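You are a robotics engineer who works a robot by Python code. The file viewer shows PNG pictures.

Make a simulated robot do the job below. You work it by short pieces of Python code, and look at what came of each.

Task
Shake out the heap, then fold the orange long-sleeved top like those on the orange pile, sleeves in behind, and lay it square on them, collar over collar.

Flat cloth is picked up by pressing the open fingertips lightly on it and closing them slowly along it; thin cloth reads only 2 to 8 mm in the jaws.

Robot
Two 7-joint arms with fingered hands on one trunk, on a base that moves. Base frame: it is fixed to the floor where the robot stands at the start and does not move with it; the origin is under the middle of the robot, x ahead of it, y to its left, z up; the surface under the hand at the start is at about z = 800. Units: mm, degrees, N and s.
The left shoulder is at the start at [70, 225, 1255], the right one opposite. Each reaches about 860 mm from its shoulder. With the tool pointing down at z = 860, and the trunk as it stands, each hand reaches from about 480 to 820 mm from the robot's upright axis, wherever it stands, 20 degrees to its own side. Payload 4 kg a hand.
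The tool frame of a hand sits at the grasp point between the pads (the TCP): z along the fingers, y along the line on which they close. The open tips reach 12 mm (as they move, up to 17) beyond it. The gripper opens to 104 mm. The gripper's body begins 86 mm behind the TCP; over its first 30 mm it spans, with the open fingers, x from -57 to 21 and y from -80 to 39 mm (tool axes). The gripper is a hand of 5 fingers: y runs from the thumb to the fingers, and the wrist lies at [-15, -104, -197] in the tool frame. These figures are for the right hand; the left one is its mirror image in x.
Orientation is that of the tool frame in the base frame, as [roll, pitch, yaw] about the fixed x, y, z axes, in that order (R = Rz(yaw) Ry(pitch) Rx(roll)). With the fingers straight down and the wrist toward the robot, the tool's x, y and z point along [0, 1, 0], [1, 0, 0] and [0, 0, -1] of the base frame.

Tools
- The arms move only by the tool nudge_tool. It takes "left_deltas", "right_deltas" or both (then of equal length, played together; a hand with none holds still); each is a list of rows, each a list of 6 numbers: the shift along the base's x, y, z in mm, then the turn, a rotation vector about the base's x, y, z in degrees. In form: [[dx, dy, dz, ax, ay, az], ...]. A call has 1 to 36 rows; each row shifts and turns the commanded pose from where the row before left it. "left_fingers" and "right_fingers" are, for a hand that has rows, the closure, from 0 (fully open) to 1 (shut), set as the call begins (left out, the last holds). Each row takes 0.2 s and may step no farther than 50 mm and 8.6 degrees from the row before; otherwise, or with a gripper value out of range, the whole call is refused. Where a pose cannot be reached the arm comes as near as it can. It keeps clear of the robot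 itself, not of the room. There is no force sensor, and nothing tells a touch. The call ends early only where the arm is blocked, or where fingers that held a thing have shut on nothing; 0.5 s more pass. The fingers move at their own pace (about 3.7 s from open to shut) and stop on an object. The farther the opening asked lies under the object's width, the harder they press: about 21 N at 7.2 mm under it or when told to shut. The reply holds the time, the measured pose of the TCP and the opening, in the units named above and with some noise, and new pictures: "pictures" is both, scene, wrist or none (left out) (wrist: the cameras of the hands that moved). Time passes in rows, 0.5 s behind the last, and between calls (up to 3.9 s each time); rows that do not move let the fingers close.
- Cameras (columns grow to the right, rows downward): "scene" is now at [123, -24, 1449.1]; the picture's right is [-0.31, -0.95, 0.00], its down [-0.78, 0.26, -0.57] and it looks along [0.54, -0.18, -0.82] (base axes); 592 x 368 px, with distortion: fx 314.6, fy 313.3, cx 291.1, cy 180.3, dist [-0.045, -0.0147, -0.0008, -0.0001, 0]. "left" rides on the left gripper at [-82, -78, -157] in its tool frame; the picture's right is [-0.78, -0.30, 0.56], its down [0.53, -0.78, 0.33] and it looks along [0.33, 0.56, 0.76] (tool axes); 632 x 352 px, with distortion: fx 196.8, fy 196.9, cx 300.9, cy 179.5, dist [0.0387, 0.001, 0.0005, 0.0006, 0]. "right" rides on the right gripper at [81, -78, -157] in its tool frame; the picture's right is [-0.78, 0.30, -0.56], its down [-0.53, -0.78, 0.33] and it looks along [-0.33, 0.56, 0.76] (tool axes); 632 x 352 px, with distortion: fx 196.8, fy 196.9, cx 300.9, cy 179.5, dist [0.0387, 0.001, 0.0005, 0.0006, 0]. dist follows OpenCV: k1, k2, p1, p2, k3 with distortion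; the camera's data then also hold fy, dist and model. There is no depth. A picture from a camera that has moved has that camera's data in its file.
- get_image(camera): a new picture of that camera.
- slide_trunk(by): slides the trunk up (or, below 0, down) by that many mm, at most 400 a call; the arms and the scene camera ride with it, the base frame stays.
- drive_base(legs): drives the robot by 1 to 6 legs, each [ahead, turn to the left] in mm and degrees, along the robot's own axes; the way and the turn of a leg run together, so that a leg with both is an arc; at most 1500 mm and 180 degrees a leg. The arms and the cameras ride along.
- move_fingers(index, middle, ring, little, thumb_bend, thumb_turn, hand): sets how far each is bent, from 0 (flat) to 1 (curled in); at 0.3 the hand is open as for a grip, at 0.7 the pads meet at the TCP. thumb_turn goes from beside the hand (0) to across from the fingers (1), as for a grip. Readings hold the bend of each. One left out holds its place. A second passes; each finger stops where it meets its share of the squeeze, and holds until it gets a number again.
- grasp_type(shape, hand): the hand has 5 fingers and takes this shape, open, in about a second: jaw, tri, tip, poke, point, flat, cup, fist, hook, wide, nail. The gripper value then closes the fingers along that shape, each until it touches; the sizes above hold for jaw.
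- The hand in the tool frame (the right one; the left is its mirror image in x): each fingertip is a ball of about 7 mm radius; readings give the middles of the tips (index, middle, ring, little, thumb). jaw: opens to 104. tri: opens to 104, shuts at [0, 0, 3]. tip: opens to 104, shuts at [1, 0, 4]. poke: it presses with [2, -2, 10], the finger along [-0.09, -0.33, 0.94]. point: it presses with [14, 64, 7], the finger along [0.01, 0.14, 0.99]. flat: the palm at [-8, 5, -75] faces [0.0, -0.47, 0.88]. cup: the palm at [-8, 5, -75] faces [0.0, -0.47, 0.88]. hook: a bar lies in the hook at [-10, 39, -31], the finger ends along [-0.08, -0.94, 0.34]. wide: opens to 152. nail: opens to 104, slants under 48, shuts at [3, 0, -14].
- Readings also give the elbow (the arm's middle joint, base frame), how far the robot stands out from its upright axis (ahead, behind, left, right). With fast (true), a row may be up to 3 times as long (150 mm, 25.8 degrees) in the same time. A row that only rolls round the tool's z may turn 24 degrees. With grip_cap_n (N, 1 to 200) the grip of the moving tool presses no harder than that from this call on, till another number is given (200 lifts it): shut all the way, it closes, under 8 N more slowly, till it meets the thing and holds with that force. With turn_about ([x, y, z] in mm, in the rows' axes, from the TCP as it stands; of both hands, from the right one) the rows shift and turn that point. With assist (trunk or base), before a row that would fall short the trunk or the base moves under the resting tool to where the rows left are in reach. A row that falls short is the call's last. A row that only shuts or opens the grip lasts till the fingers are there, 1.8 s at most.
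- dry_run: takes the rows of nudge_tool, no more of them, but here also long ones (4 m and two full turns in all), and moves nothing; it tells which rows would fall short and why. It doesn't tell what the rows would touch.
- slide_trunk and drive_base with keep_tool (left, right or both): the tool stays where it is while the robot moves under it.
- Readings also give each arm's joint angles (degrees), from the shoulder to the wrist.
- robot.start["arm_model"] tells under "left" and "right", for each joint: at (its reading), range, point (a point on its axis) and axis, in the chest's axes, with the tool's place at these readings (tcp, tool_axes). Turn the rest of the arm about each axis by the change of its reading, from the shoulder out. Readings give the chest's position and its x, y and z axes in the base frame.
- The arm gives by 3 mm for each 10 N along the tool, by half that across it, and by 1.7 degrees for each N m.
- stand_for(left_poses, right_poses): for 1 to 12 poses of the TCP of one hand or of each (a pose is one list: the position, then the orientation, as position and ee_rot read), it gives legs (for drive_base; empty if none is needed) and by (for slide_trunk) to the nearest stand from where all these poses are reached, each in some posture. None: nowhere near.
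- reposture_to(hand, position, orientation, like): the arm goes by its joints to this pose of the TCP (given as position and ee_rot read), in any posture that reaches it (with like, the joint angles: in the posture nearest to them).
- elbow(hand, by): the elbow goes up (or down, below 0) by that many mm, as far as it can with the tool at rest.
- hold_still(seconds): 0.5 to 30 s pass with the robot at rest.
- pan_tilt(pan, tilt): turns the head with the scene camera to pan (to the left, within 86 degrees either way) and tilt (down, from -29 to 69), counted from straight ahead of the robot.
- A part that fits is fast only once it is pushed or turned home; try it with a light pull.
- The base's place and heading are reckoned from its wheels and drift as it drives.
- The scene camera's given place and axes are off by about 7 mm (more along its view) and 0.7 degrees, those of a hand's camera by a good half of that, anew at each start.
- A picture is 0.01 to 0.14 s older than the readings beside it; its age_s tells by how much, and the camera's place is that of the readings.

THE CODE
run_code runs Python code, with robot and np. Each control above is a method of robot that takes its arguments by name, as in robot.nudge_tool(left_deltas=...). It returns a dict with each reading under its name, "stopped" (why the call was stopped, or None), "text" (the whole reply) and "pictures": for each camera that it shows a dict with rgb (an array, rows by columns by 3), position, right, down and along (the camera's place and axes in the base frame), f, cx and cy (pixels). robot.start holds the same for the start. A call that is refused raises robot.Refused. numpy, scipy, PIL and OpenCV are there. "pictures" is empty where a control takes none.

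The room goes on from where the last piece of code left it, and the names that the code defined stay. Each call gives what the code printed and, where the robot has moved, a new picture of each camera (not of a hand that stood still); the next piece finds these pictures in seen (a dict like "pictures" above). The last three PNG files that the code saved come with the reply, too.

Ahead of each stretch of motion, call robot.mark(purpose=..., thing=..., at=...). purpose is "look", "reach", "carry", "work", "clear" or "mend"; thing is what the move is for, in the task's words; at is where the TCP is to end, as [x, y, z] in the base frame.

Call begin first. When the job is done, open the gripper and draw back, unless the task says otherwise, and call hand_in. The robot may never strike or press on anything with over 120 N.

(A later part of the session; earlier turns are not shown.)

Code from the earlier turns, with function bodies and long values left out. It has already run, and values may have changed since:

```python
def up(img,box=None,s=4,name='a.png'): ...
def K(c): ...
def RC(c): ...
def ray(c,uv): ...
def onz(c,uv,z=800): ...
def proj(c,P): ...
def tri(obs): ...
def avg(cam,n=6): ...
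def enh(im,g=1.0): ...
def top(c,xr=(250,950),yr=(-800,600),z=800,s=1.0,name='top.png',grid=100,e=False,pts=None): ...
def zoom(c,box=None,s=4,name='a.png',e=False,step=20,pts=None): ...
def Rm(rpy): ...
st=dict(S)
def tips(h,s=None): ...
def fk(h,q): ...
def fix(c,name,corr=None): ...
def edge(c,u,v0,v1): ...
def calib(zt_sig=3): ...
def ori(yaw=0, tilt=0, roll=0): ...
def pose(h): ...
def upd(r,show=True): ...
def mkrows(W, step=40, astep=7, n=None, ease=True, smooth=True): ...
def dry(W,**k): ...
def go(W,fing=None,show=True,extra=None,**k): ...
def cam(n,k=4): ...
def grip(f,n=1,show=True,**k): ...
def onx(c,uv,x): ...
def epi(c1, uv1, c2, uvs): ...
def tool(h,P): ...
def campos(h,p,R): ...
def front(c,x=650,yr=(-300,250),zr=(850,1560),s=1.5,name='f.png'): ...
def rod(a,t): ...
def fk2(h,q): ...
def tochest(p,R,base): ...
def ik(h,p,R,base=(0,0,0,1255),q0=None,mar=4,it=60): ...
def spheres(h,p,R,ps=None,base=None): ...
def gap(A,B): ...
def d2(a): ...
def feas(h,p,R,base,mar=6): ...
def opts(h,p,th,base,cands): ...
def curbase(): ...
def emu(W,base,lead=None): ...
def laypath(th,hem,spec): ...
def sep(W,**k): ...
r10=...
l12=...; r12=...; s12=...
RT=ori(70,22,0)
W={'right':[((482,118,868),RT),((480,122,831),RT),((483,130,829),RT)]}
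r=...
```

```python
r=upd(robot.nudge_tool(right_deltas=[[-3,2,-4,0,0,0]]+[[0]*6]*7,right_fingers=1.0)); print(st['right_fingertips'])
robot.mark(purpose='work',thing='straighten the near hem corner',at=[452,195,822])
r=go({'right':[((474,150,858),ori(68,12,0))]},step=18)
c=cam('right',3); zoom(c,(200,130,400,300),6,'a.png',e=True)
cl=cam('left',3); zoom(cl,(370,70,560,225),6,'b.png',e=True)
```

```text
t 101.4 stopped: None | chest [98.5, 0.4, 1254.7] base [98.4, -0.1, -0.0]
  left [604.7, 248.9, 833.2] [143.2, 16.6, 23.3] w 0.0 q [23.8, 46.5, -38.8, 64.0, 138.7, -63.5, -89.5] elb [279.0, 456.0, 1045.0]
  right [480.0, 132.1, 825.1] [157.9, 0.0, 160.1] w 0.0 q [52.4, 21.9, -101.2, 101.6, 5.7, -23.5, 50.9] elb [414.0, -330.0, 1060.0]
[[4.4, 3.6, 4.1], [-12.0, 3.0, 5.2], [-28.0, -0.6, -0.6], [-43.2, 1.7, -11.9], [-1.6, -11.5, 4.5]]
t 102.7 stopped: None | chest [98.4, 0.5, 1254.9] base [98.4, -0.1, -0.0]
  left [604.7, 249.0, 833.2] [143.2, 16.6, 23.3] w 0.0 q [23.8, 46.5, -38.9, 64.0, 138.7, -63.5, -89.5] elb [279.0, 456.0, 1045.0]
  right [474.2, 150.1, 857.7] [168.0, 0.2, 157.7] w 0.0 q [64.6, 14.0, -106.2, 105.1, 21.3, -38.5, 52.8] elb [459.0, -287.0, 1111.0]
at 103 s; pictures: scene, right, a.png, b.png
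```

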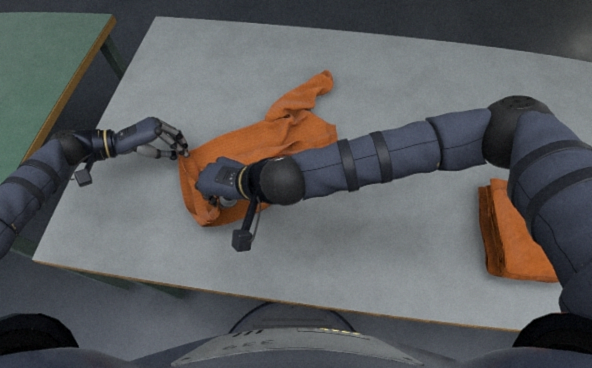

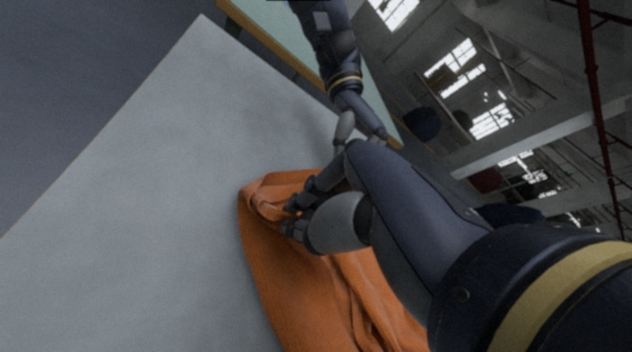

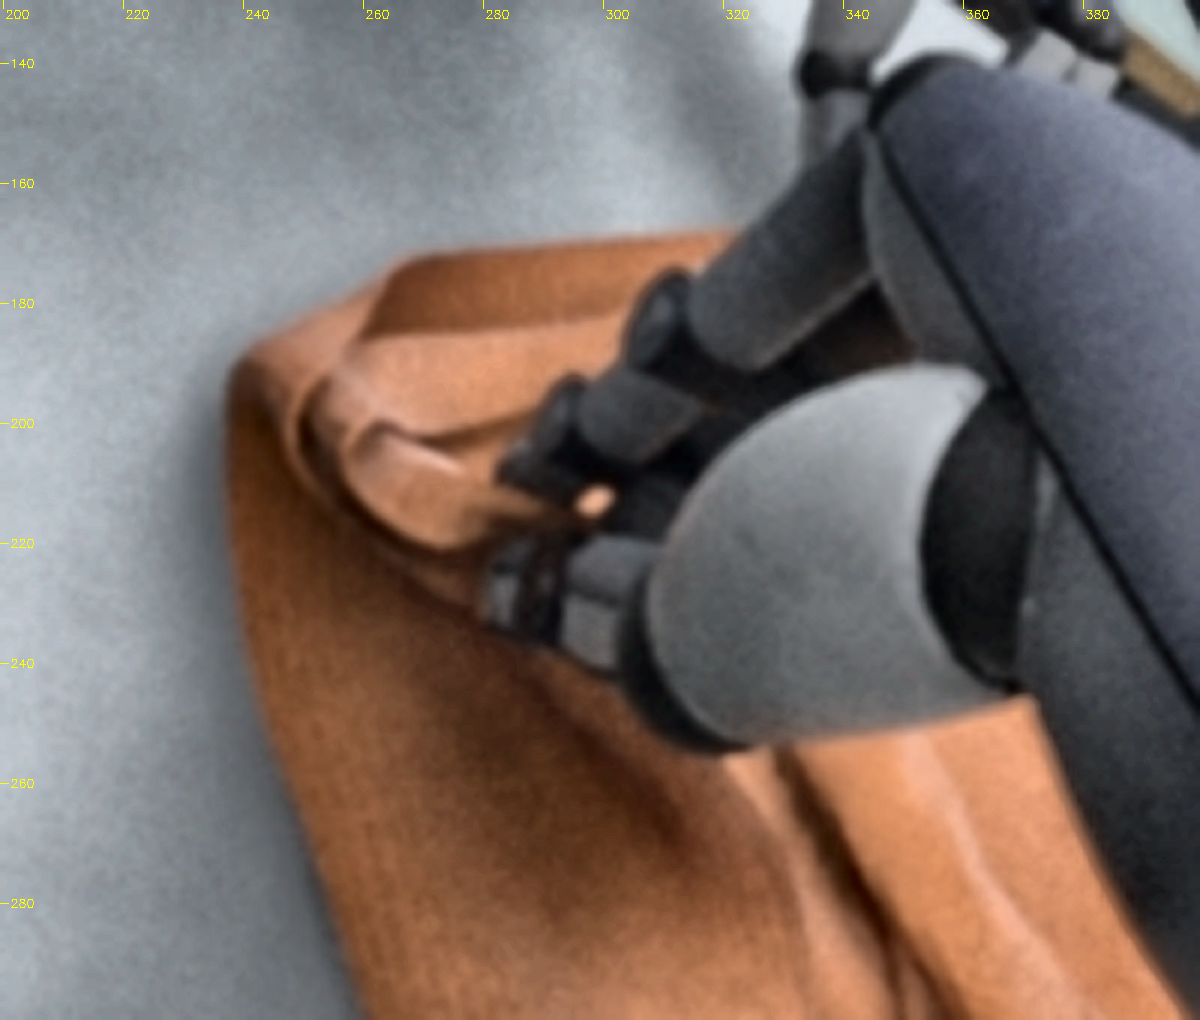

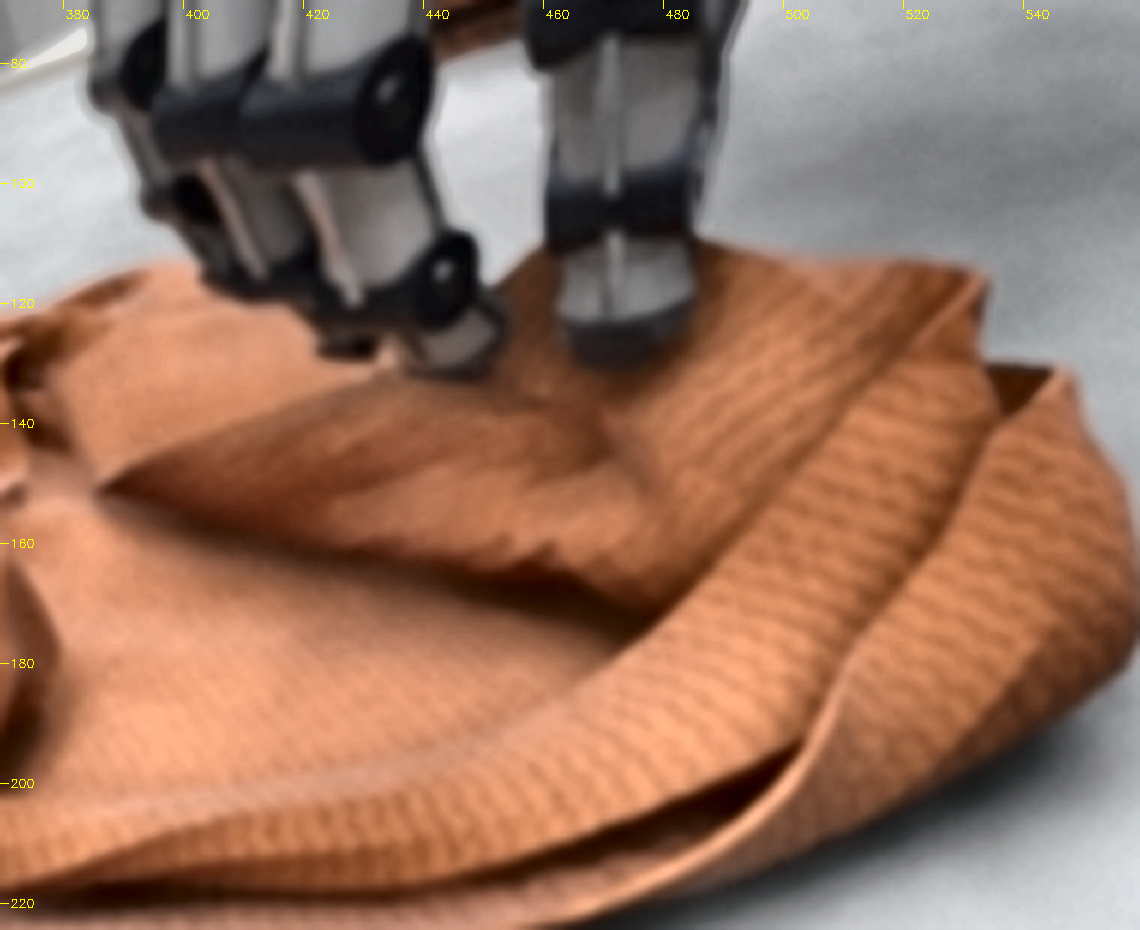

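```python
W={'right':[((450,165,872),ori(62,2,0)),((425,176,862),ori(58,-5,0))]}
r=dry(W,step=15)
if 'every row' in r['text']:
    r=go(W,step=15)
    c=cam('right',3); zoom(c,(200,130,400,300),6,'a.png',e=True)
    cl=cam('left',3); zoom(cl,(300,50,632,260),4,'b.png',e=True)
```

```text
6 rows: every row is in reach
right fingertips at the last pose, as now bent (base frame): [[421.0, 181.0, 858.0], [437.0, 170.0, 858.0], [449.0, 161.0, 862.0], [463.0, 156.0, 874.0], [419.0, 165.0, 859.0]]
t 104.4 stopped: None | chest [98.6, 0.6, 1254.8] base [98.4, -0.1, -0.0]
  left [604.8, 249.1, 833.1] [143.2, 16.6, 23.3] w 0.0 q [23.8, 46.5, -38.9, 64.0, 138.7, -63.5, -89.5] elb [279.0, 456.0, 1045.0]
  right [425.1, 175.9, 861.9] [-175.0, -0.1, 148.1] w 0.0 q [66.8, -0.6, -104.9, 102.5, 36.8, -62.6, 58.5] elb [469.0, -202.0, 1120.0]
at 105 s; pictures: scene, right, a.png, b.png
```

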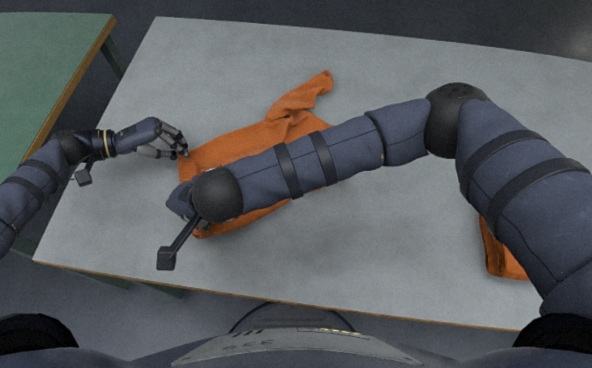

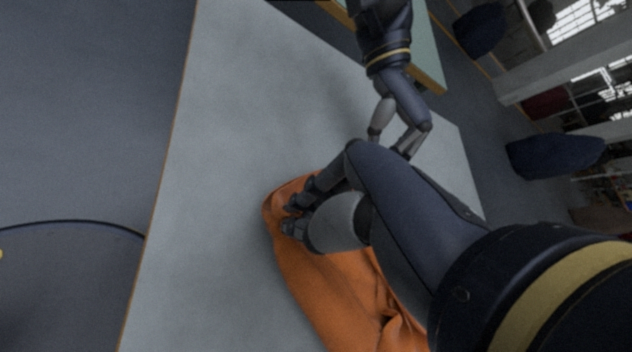

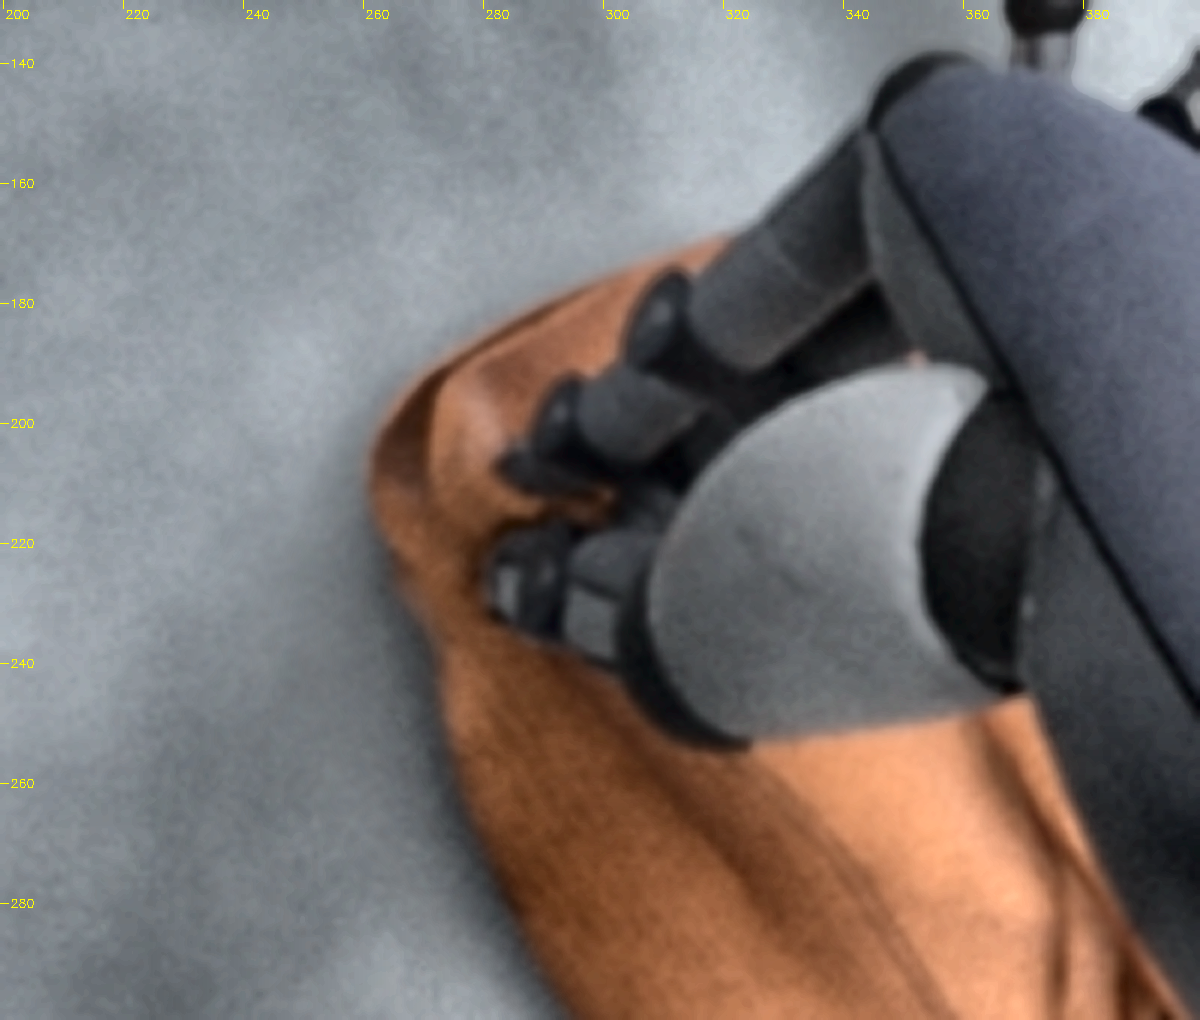

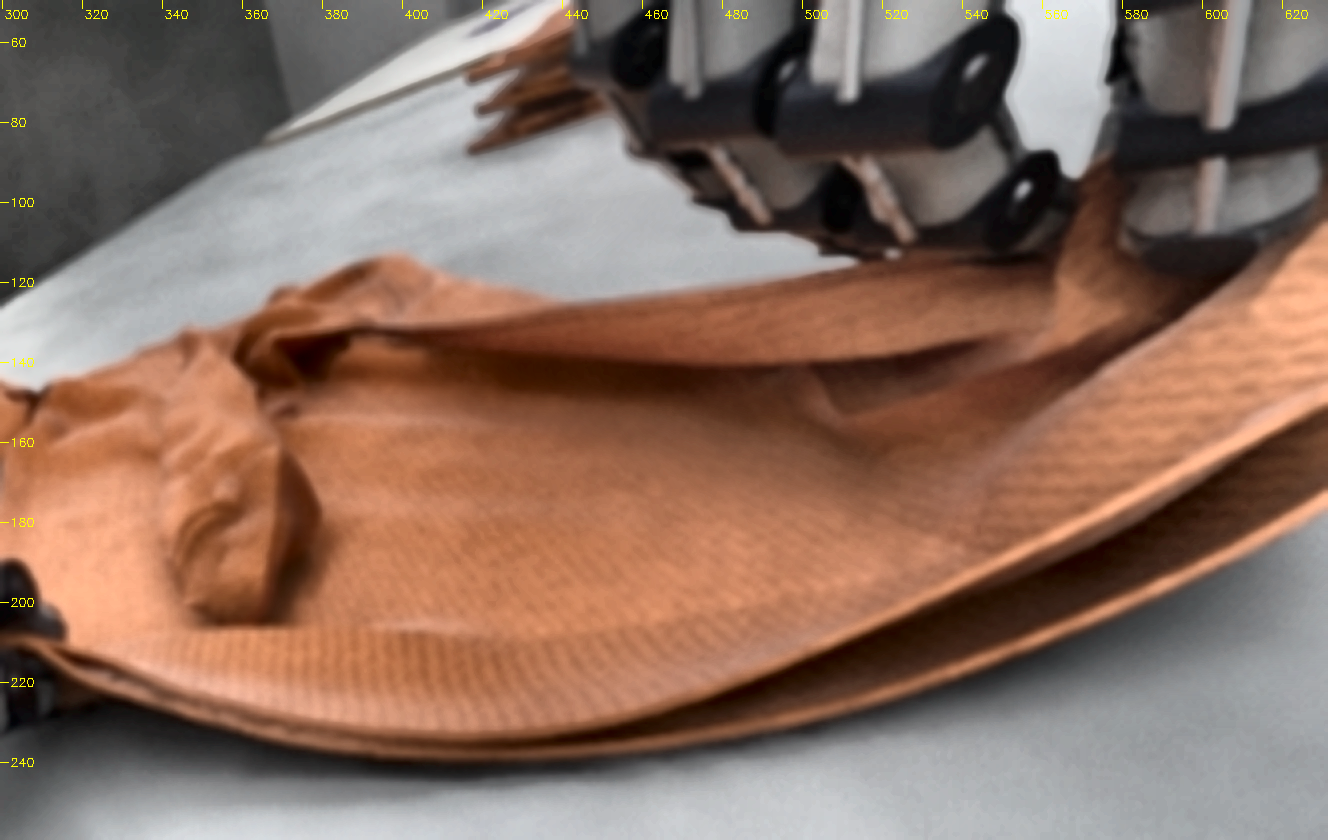

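```python
W={'right':[((442,186,848),ori(58,-10,-5)),((456,190,822),ori(58,-14,-8))]}
r=dry(W,step=15)
if 'every row' in r['text']:
    r=go(W,step=15)
    c=cam('right',3); zoom(c,(200,130,400,300),6,'a.png',e=True)
    cl=cam('left',3); zoom(cl,(300,50,632,260),4,'b.png',e=True)
```

```text
6 rows: every row is in reach
right fingertips at the last pose, as now bent (base frame): [[452.0, 194.0, 817.0], [466.0, 182.0, 821.0], [480.0, 176.0, 826.0], [494.0, 173.0, 839.0], [451.0, 180.0, 821.0]]
t 106.5 stopped: None | chest [98.4, 0.4, 1254.8] base [98.4, -0.1, -0.0]
  left [604.7, 248.8, 833.2] [143.2, 16.6, 23.2] w 0.0 q [23.8, 46.5, -38.9, 64.0, 138.7, -63.5, -89.5] elb [279.0, 456.0, 1045.0]
  right [455.7, 189.7, 822.0] [-166.0, 7.9, 150.1] w 0.0 q [59.2, -8.9, -100.3, 84.9, 38.7, -70.4, 41.7] elb [444.0, -155.0, 1086.0]
at 107 s; pictures: scene, right, a.png, b.png
```

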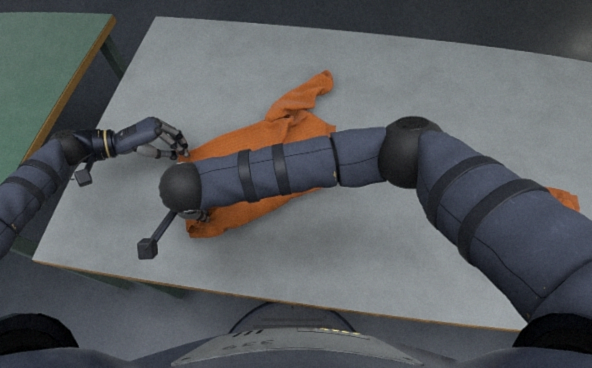

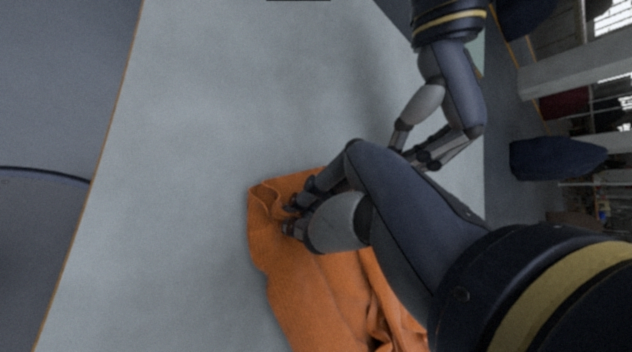

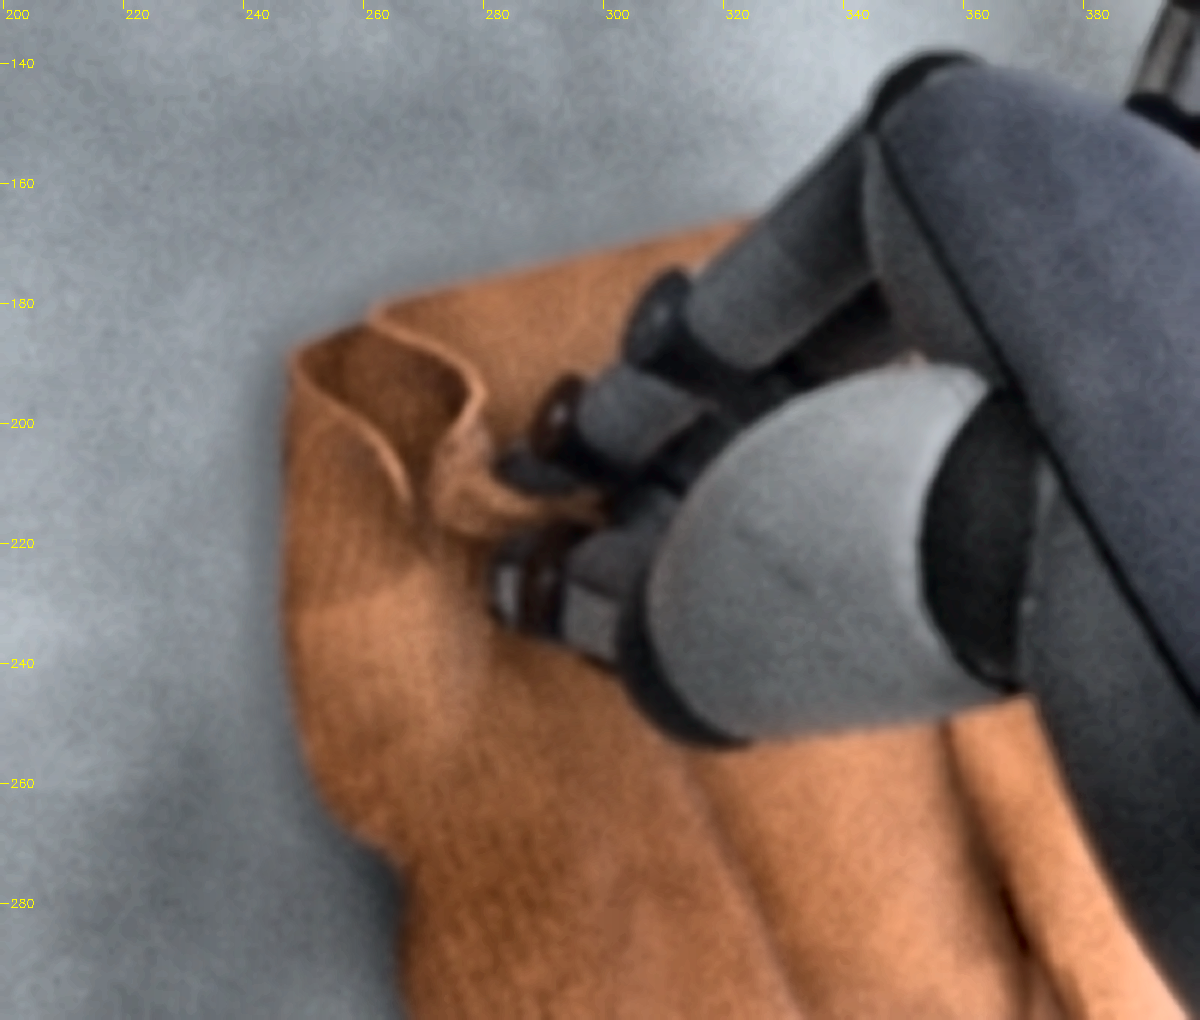

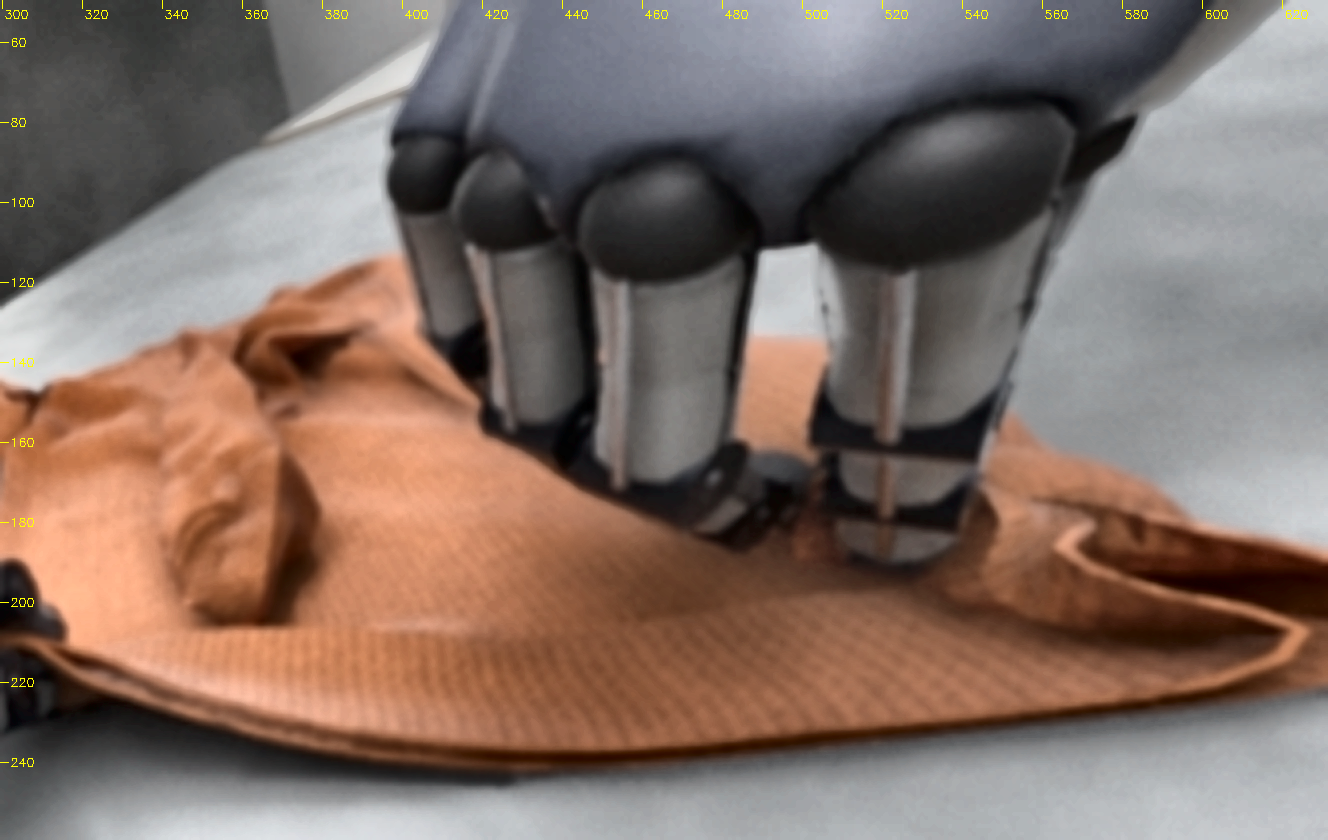

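```python
r13=cam('right',4); s13=cam('scene',4)
top(r13,(360,640),(0,300),z=808,s=4,grid=20,e=True,name='a.png',pts=[pose('right')[0]]); top(s13,(360,800),(-200,300),z=808,s=2.4,grid=50,e=True,name='b.png')
print(onz(cl,[(400,239),(500,237),(600,229)],803).round(0))
```

```text
[[527. 243. 803.]
 [471. 236. 803.]
 [433. 225. 803.]]
at 107 s; pictures: a.png, b.png
```

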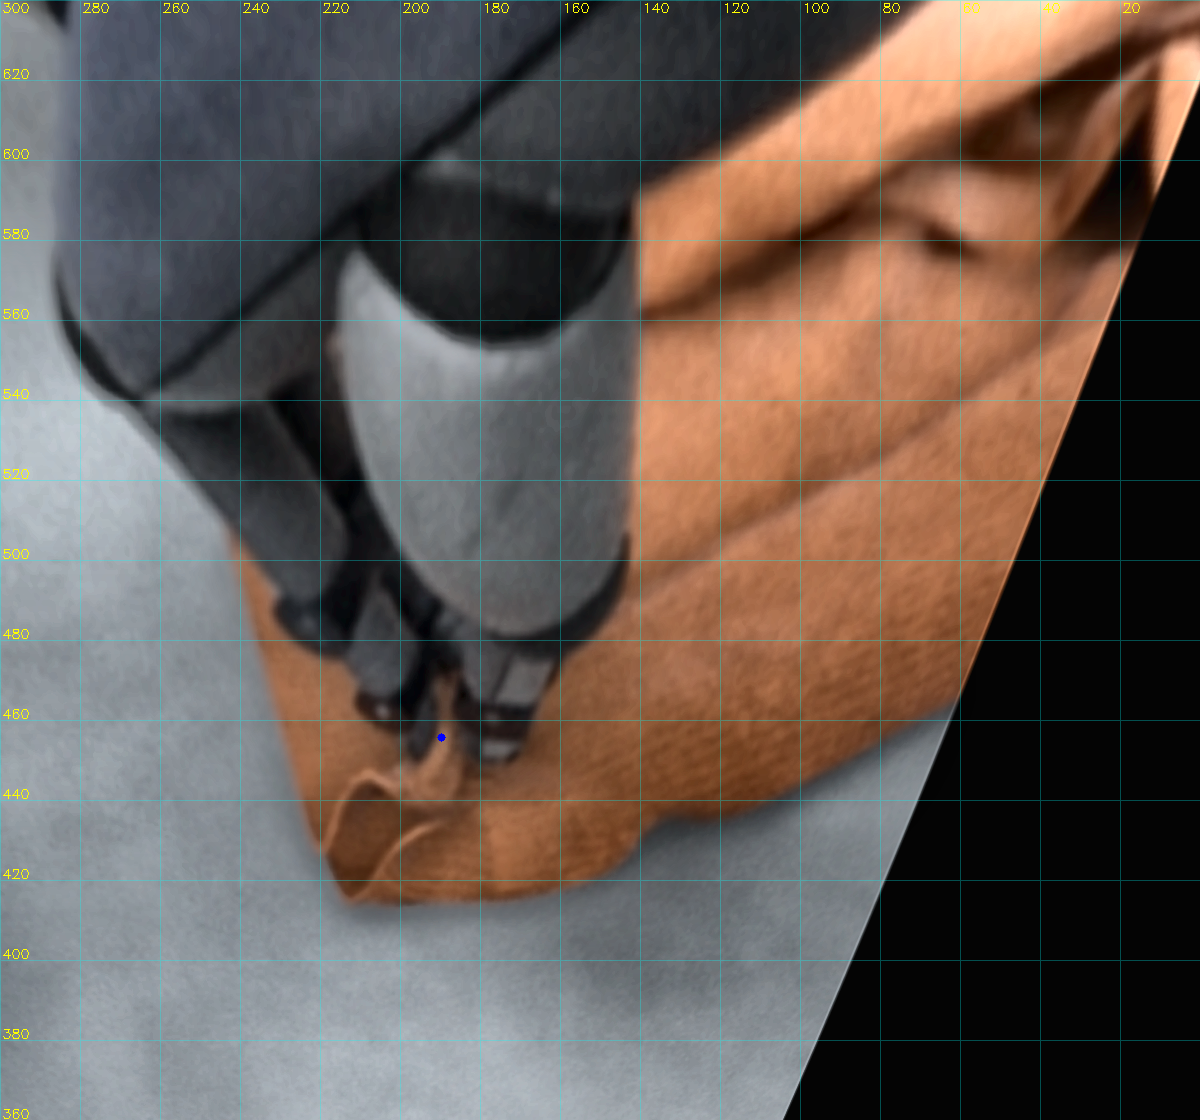

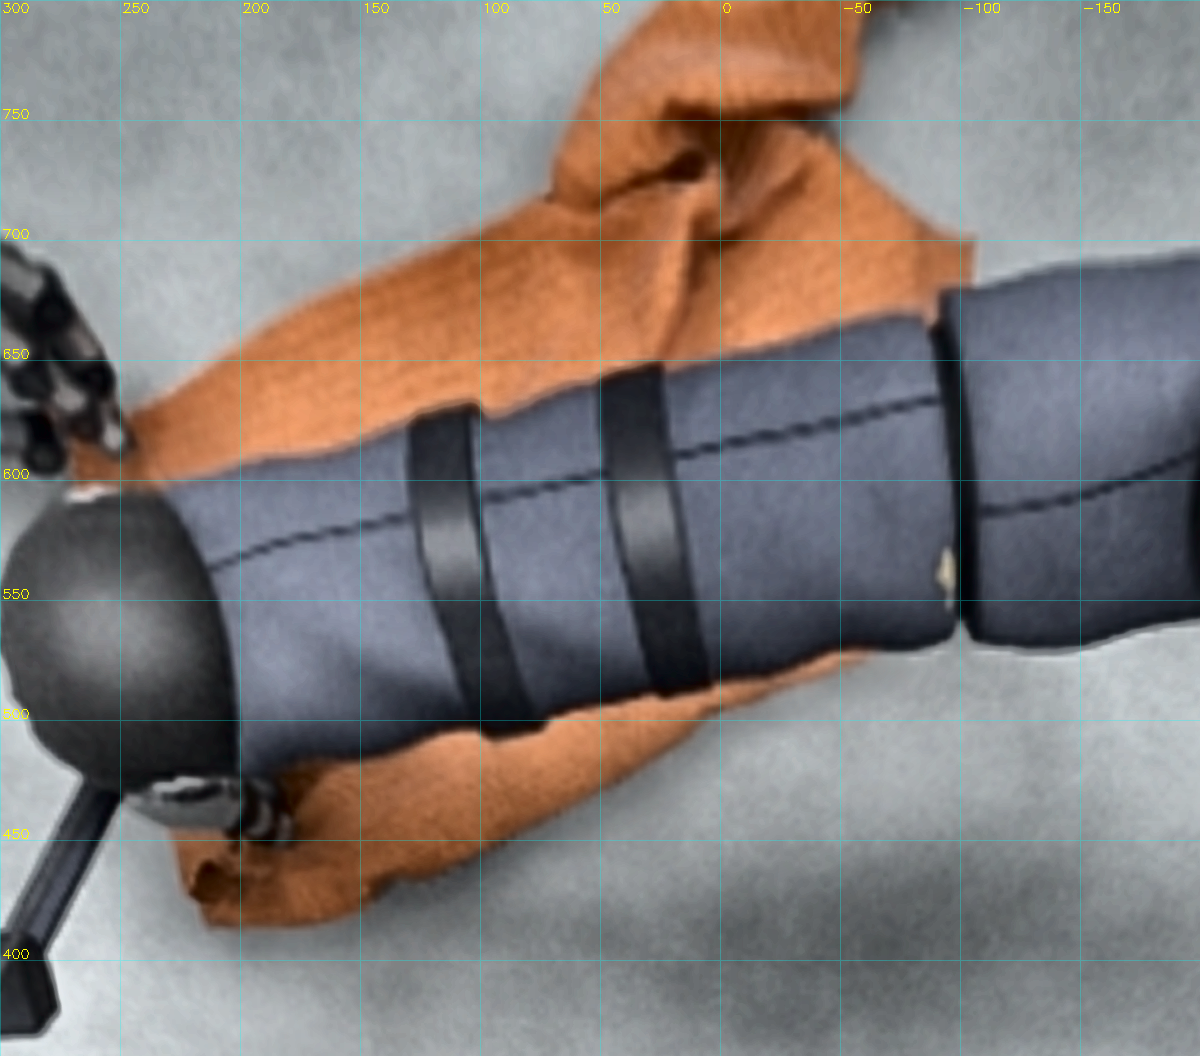

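```python
W={'right':[((472,210,823),ori(56,-14,-8))]}
r=dry(W,step=12)
if 'every row' in r['text']:
    r=go(W,step=12,show=False)
    robot.mark(purpose='clear',thing='hem corner of the near flap',at=[500,190,900])
    grip({'right':0.74},show=False)
    W={'right':[((474,218,848),ori(56,-12,-6)),((520,140,930),ori(45,0,0)),((640,-150,960),ori(40,10,0))]}
    r=dry(W,step=36)
    if 'every row' in r['text']:
        r=go(W,{'right':0.5},step=36)
        s14=cam('scene',8); r14=cam('right',6); top(s14,(350,950),(-250,350),z=808,s=1.9,grid=50,e=True,name='a.png'); top(r14,(350,950),(-250,350),z=808,s=1.9,grid=50,e=True,name='b.png')
```

```text
4 rows: every row is in reach
right fingertips at the last pose, as now bent (base frame): [[469.0, 215.0, 818.0], [482.0, 202.0, 822.0], [496.0, 195.0, 827.0], [510.0, 192.0, 840.0], [467.0, 201.0, 822.0]]
15 rows: every row is in reach
right fingertips at the last pose, as now bent (base frame): [[653.0, -132.0, 960.0], [663.0, -145.0, 960.0], [674.0, -158.0, 964.0], [683.0, -170.0, 976.0], [624.0, -163.0, 954.0]]
t 112.6 stopped: None | chest [98.5, 0.3, 1255.8] base [98.4, -0.1, -0.0]
  left [604.7, 248.8, 833.1] [143.2, 16.6, 23.3] w 0.0 q [23.9, 46.4, -38.9, 63.7, 138.7, -63.6, -89.6] elb [279.0, 455.0, 1046.0]
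  right [639.9, -149.7, 960.0] [170.1, -0.4, 129.9] w 51.3 q [58.8, 55.5, -73.0, 110.9, 56.7, -42.2, 19.8] elb [344.0, -486.0, 1156.0]
at 113 s; pictures: scene, right, a.png, b.png
```

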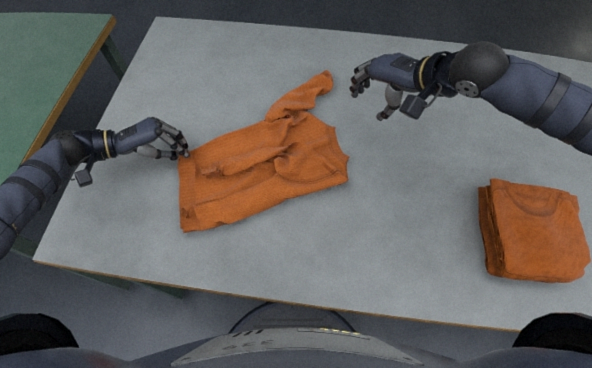

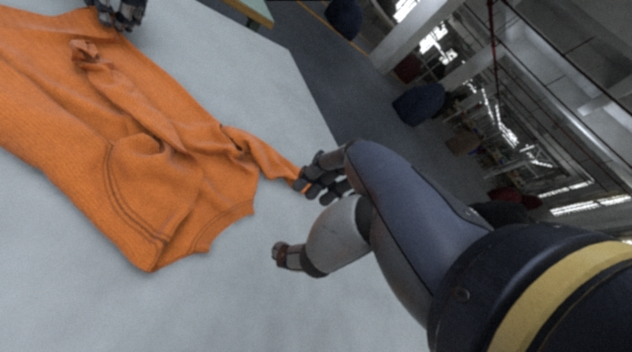

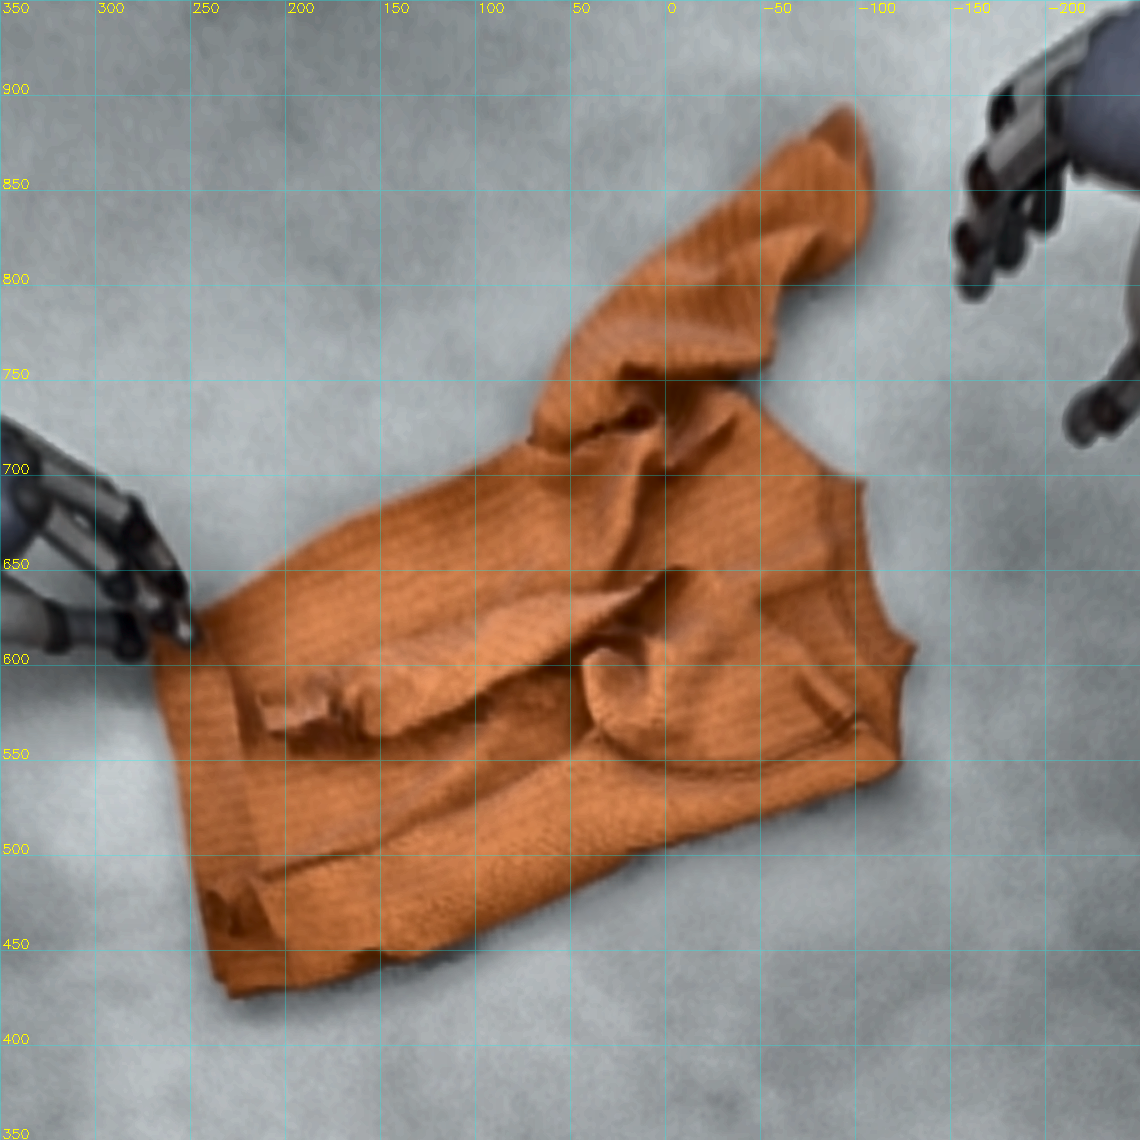

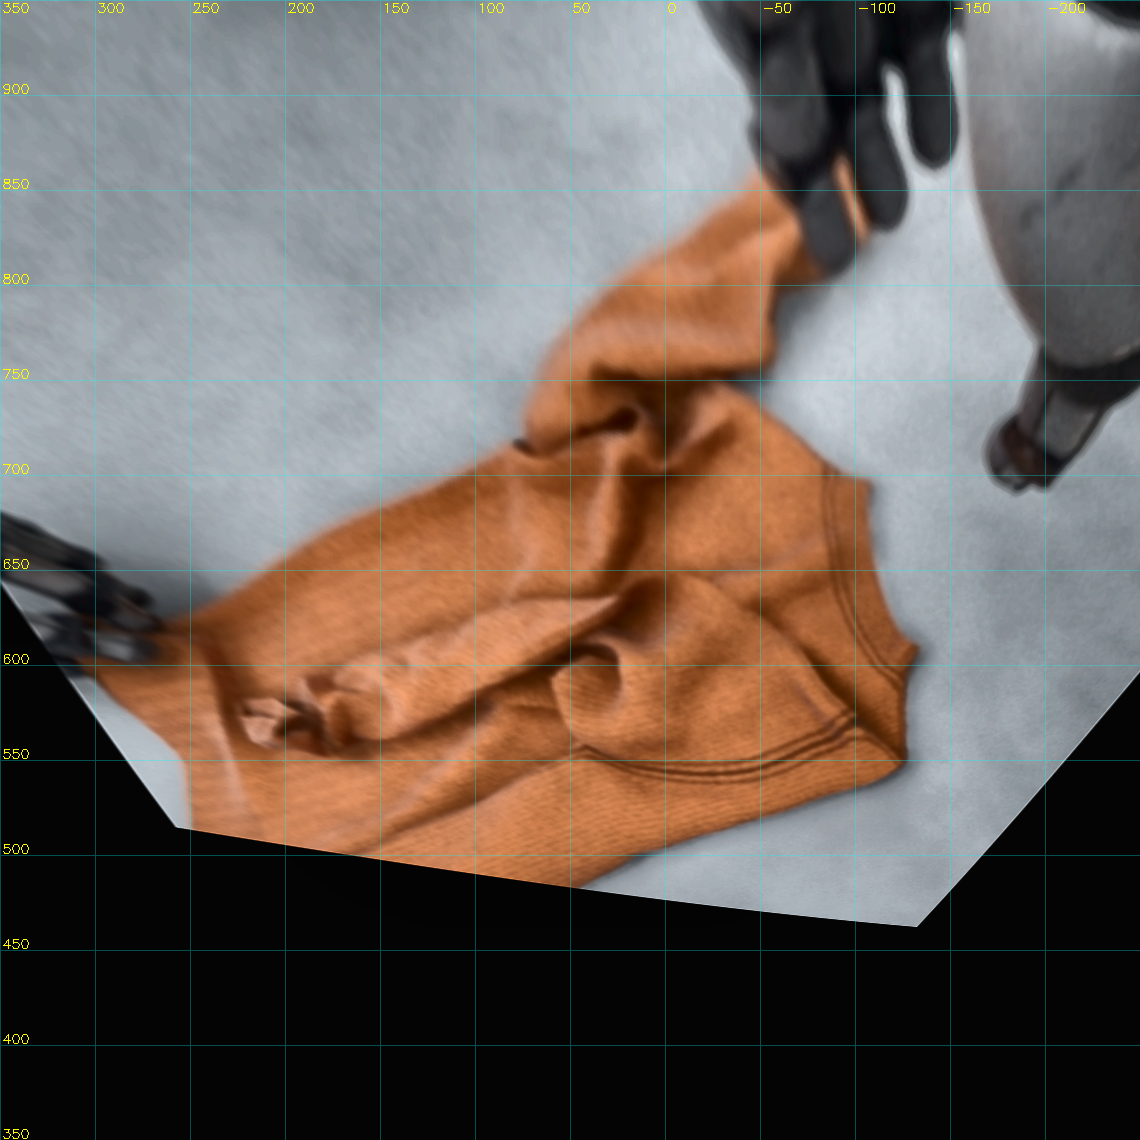

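```python
zoom(s14,(255,60,350,150),11,'a.png',e=True,step=10); zoom(r10,(0,130,220,352),5,'b.png',e=True)
print(tri([(s14,(326,69)),(r10,(162,145))]),tri([(s14,(320,74)),(r10,(139,157))]),tri([(s14,(323,88)),(r10,(165,208))]))
for yaw,tilt,cz in [(-35,10,1255),(-30,20,1255),(-25,25,1255),(-35,5,1170),(-30,12,1190)]:
    W={'right':[((845,-78,890),ori(yaw,tilt)),((845,-78,814),ori(yaw,tilt))]}
    print(yaw,tilt,cz,emu(W,(98.5,0,0,cz))[:230])
```

```text
(array([882. , -92.8, 822.3]), [0.9, 0.9]) (array([877.6, -75.9, 807.8]), [0.6, 0.6]) (array([814.7, -81.5, 819.6]), [1.0, 1.0])
-35 10 1255 right hand would fall short: row 2 (row 2: the arm is stretched; short by 23.0 mm and 0.0 degrees; the last pose is in reach with the trunk moved by -50.0 mm; with assist the robot looks for a place from which the rows are in reac
-30 20 1255 every row is in reach
-25 25 1255 every row is in reach
-35 5 1170 every row is in reach
-30 12 1190 every row is in reach
at 113 s; pictures: scene, a.png, b.png
```

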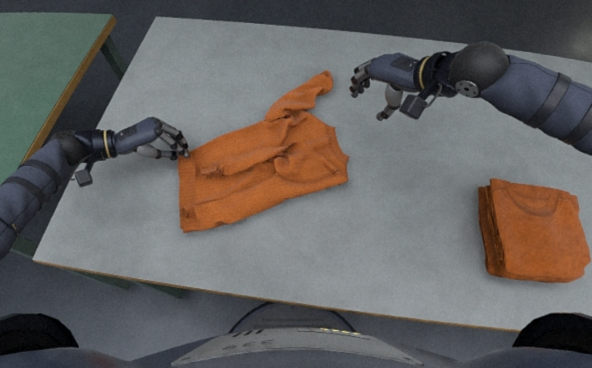

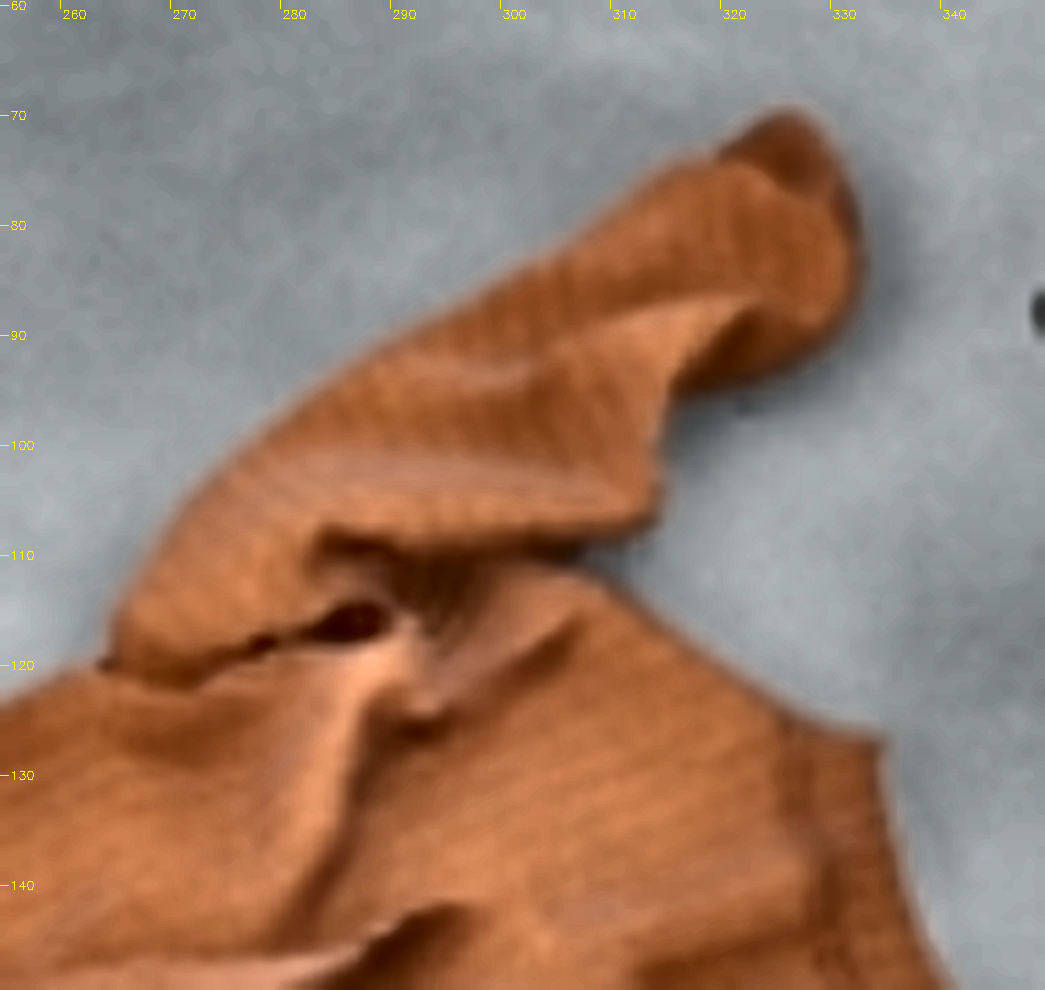

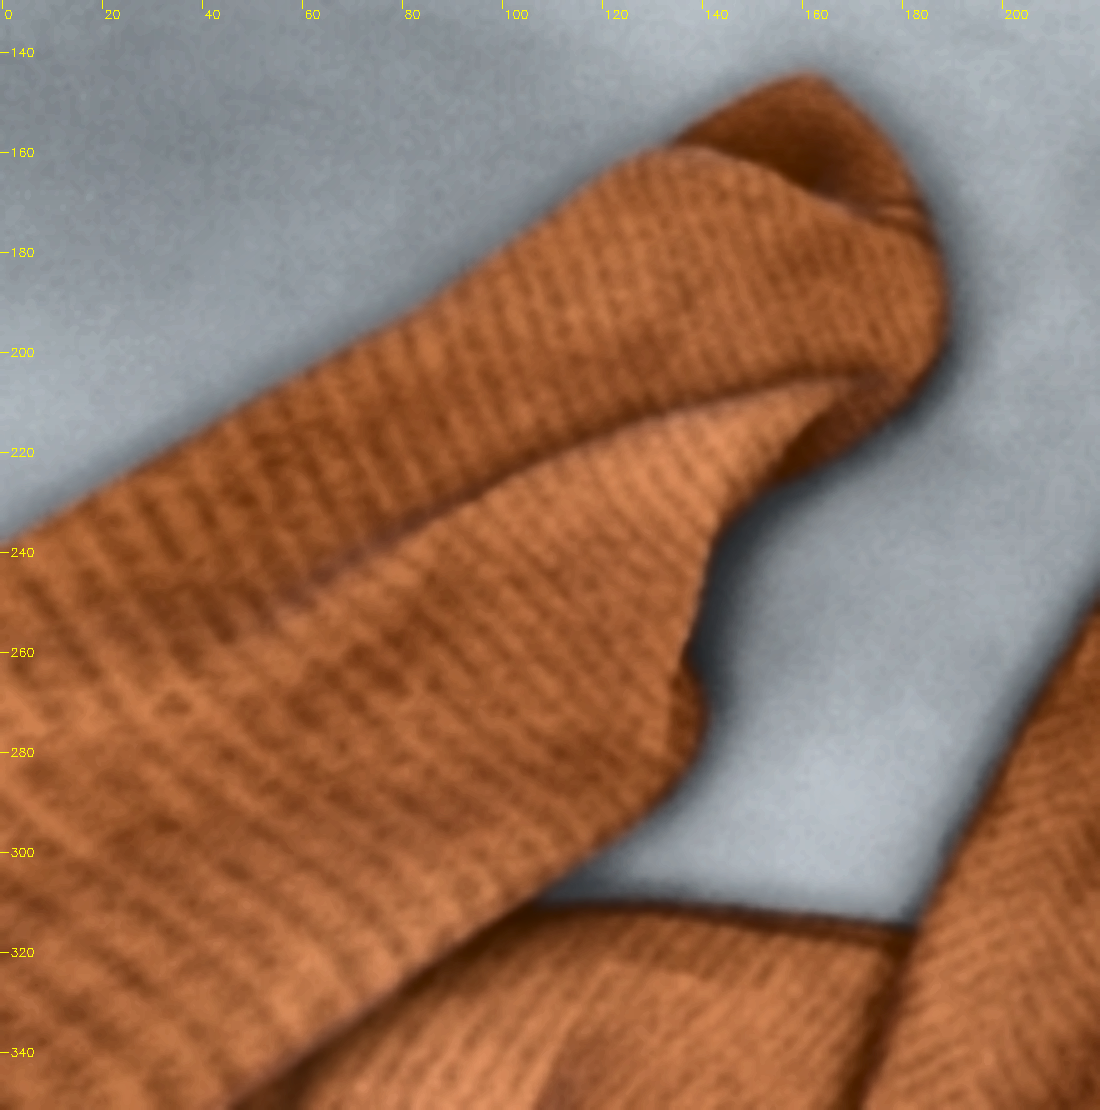

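```python
p,R=pose('left')
W={'left':[((608,284,824),ori(-50,32,-15))]}
r=dry(W,step=12)
if 'every row' in r['text']:
    robot.mark(purpose='work',thing='straighten the far hem corner',at=[608,284,824])
    r=go(W,step=12)
    s15=cam('scene',4); top(s15,(350,950),(-250,350),z=808,s=1.9,grid=50,e=True,name='a.png')
```

```text
5 rows: every row is in reach
left fingertips at the last pose, as now bent (base frame): [[604.0, 274.0, 824.0], [619.0, 286.0, 820.0], [630.0, 298.0, 817.0], [643.0, 311.0, 826.0], [604.0, 286.0, 818.0]]
t 114.0 stopped: None | chest [98.3, 0.2, 1255.8] base [98.4, -0.1, -0.0]
  left [607.6, 284.2, 824.2] [147.1, 12.4, 31.8] w 0.0 q [18.4, 50.6, -35.3, 68.7, 138.1, -54.6, -90.3] elb [253.0, 473.0, 1054.0]
  right [639.4, -149.7, 960.2] [170.1, -0.3, 129.8] w 51.3 q [58.9, 55.5, -73.0, 111.0, 56.6, -42.3, 19.9] elb [344.0, -486.0, 1156.0]
at 114 s; pictures: scene, left, a.png
```

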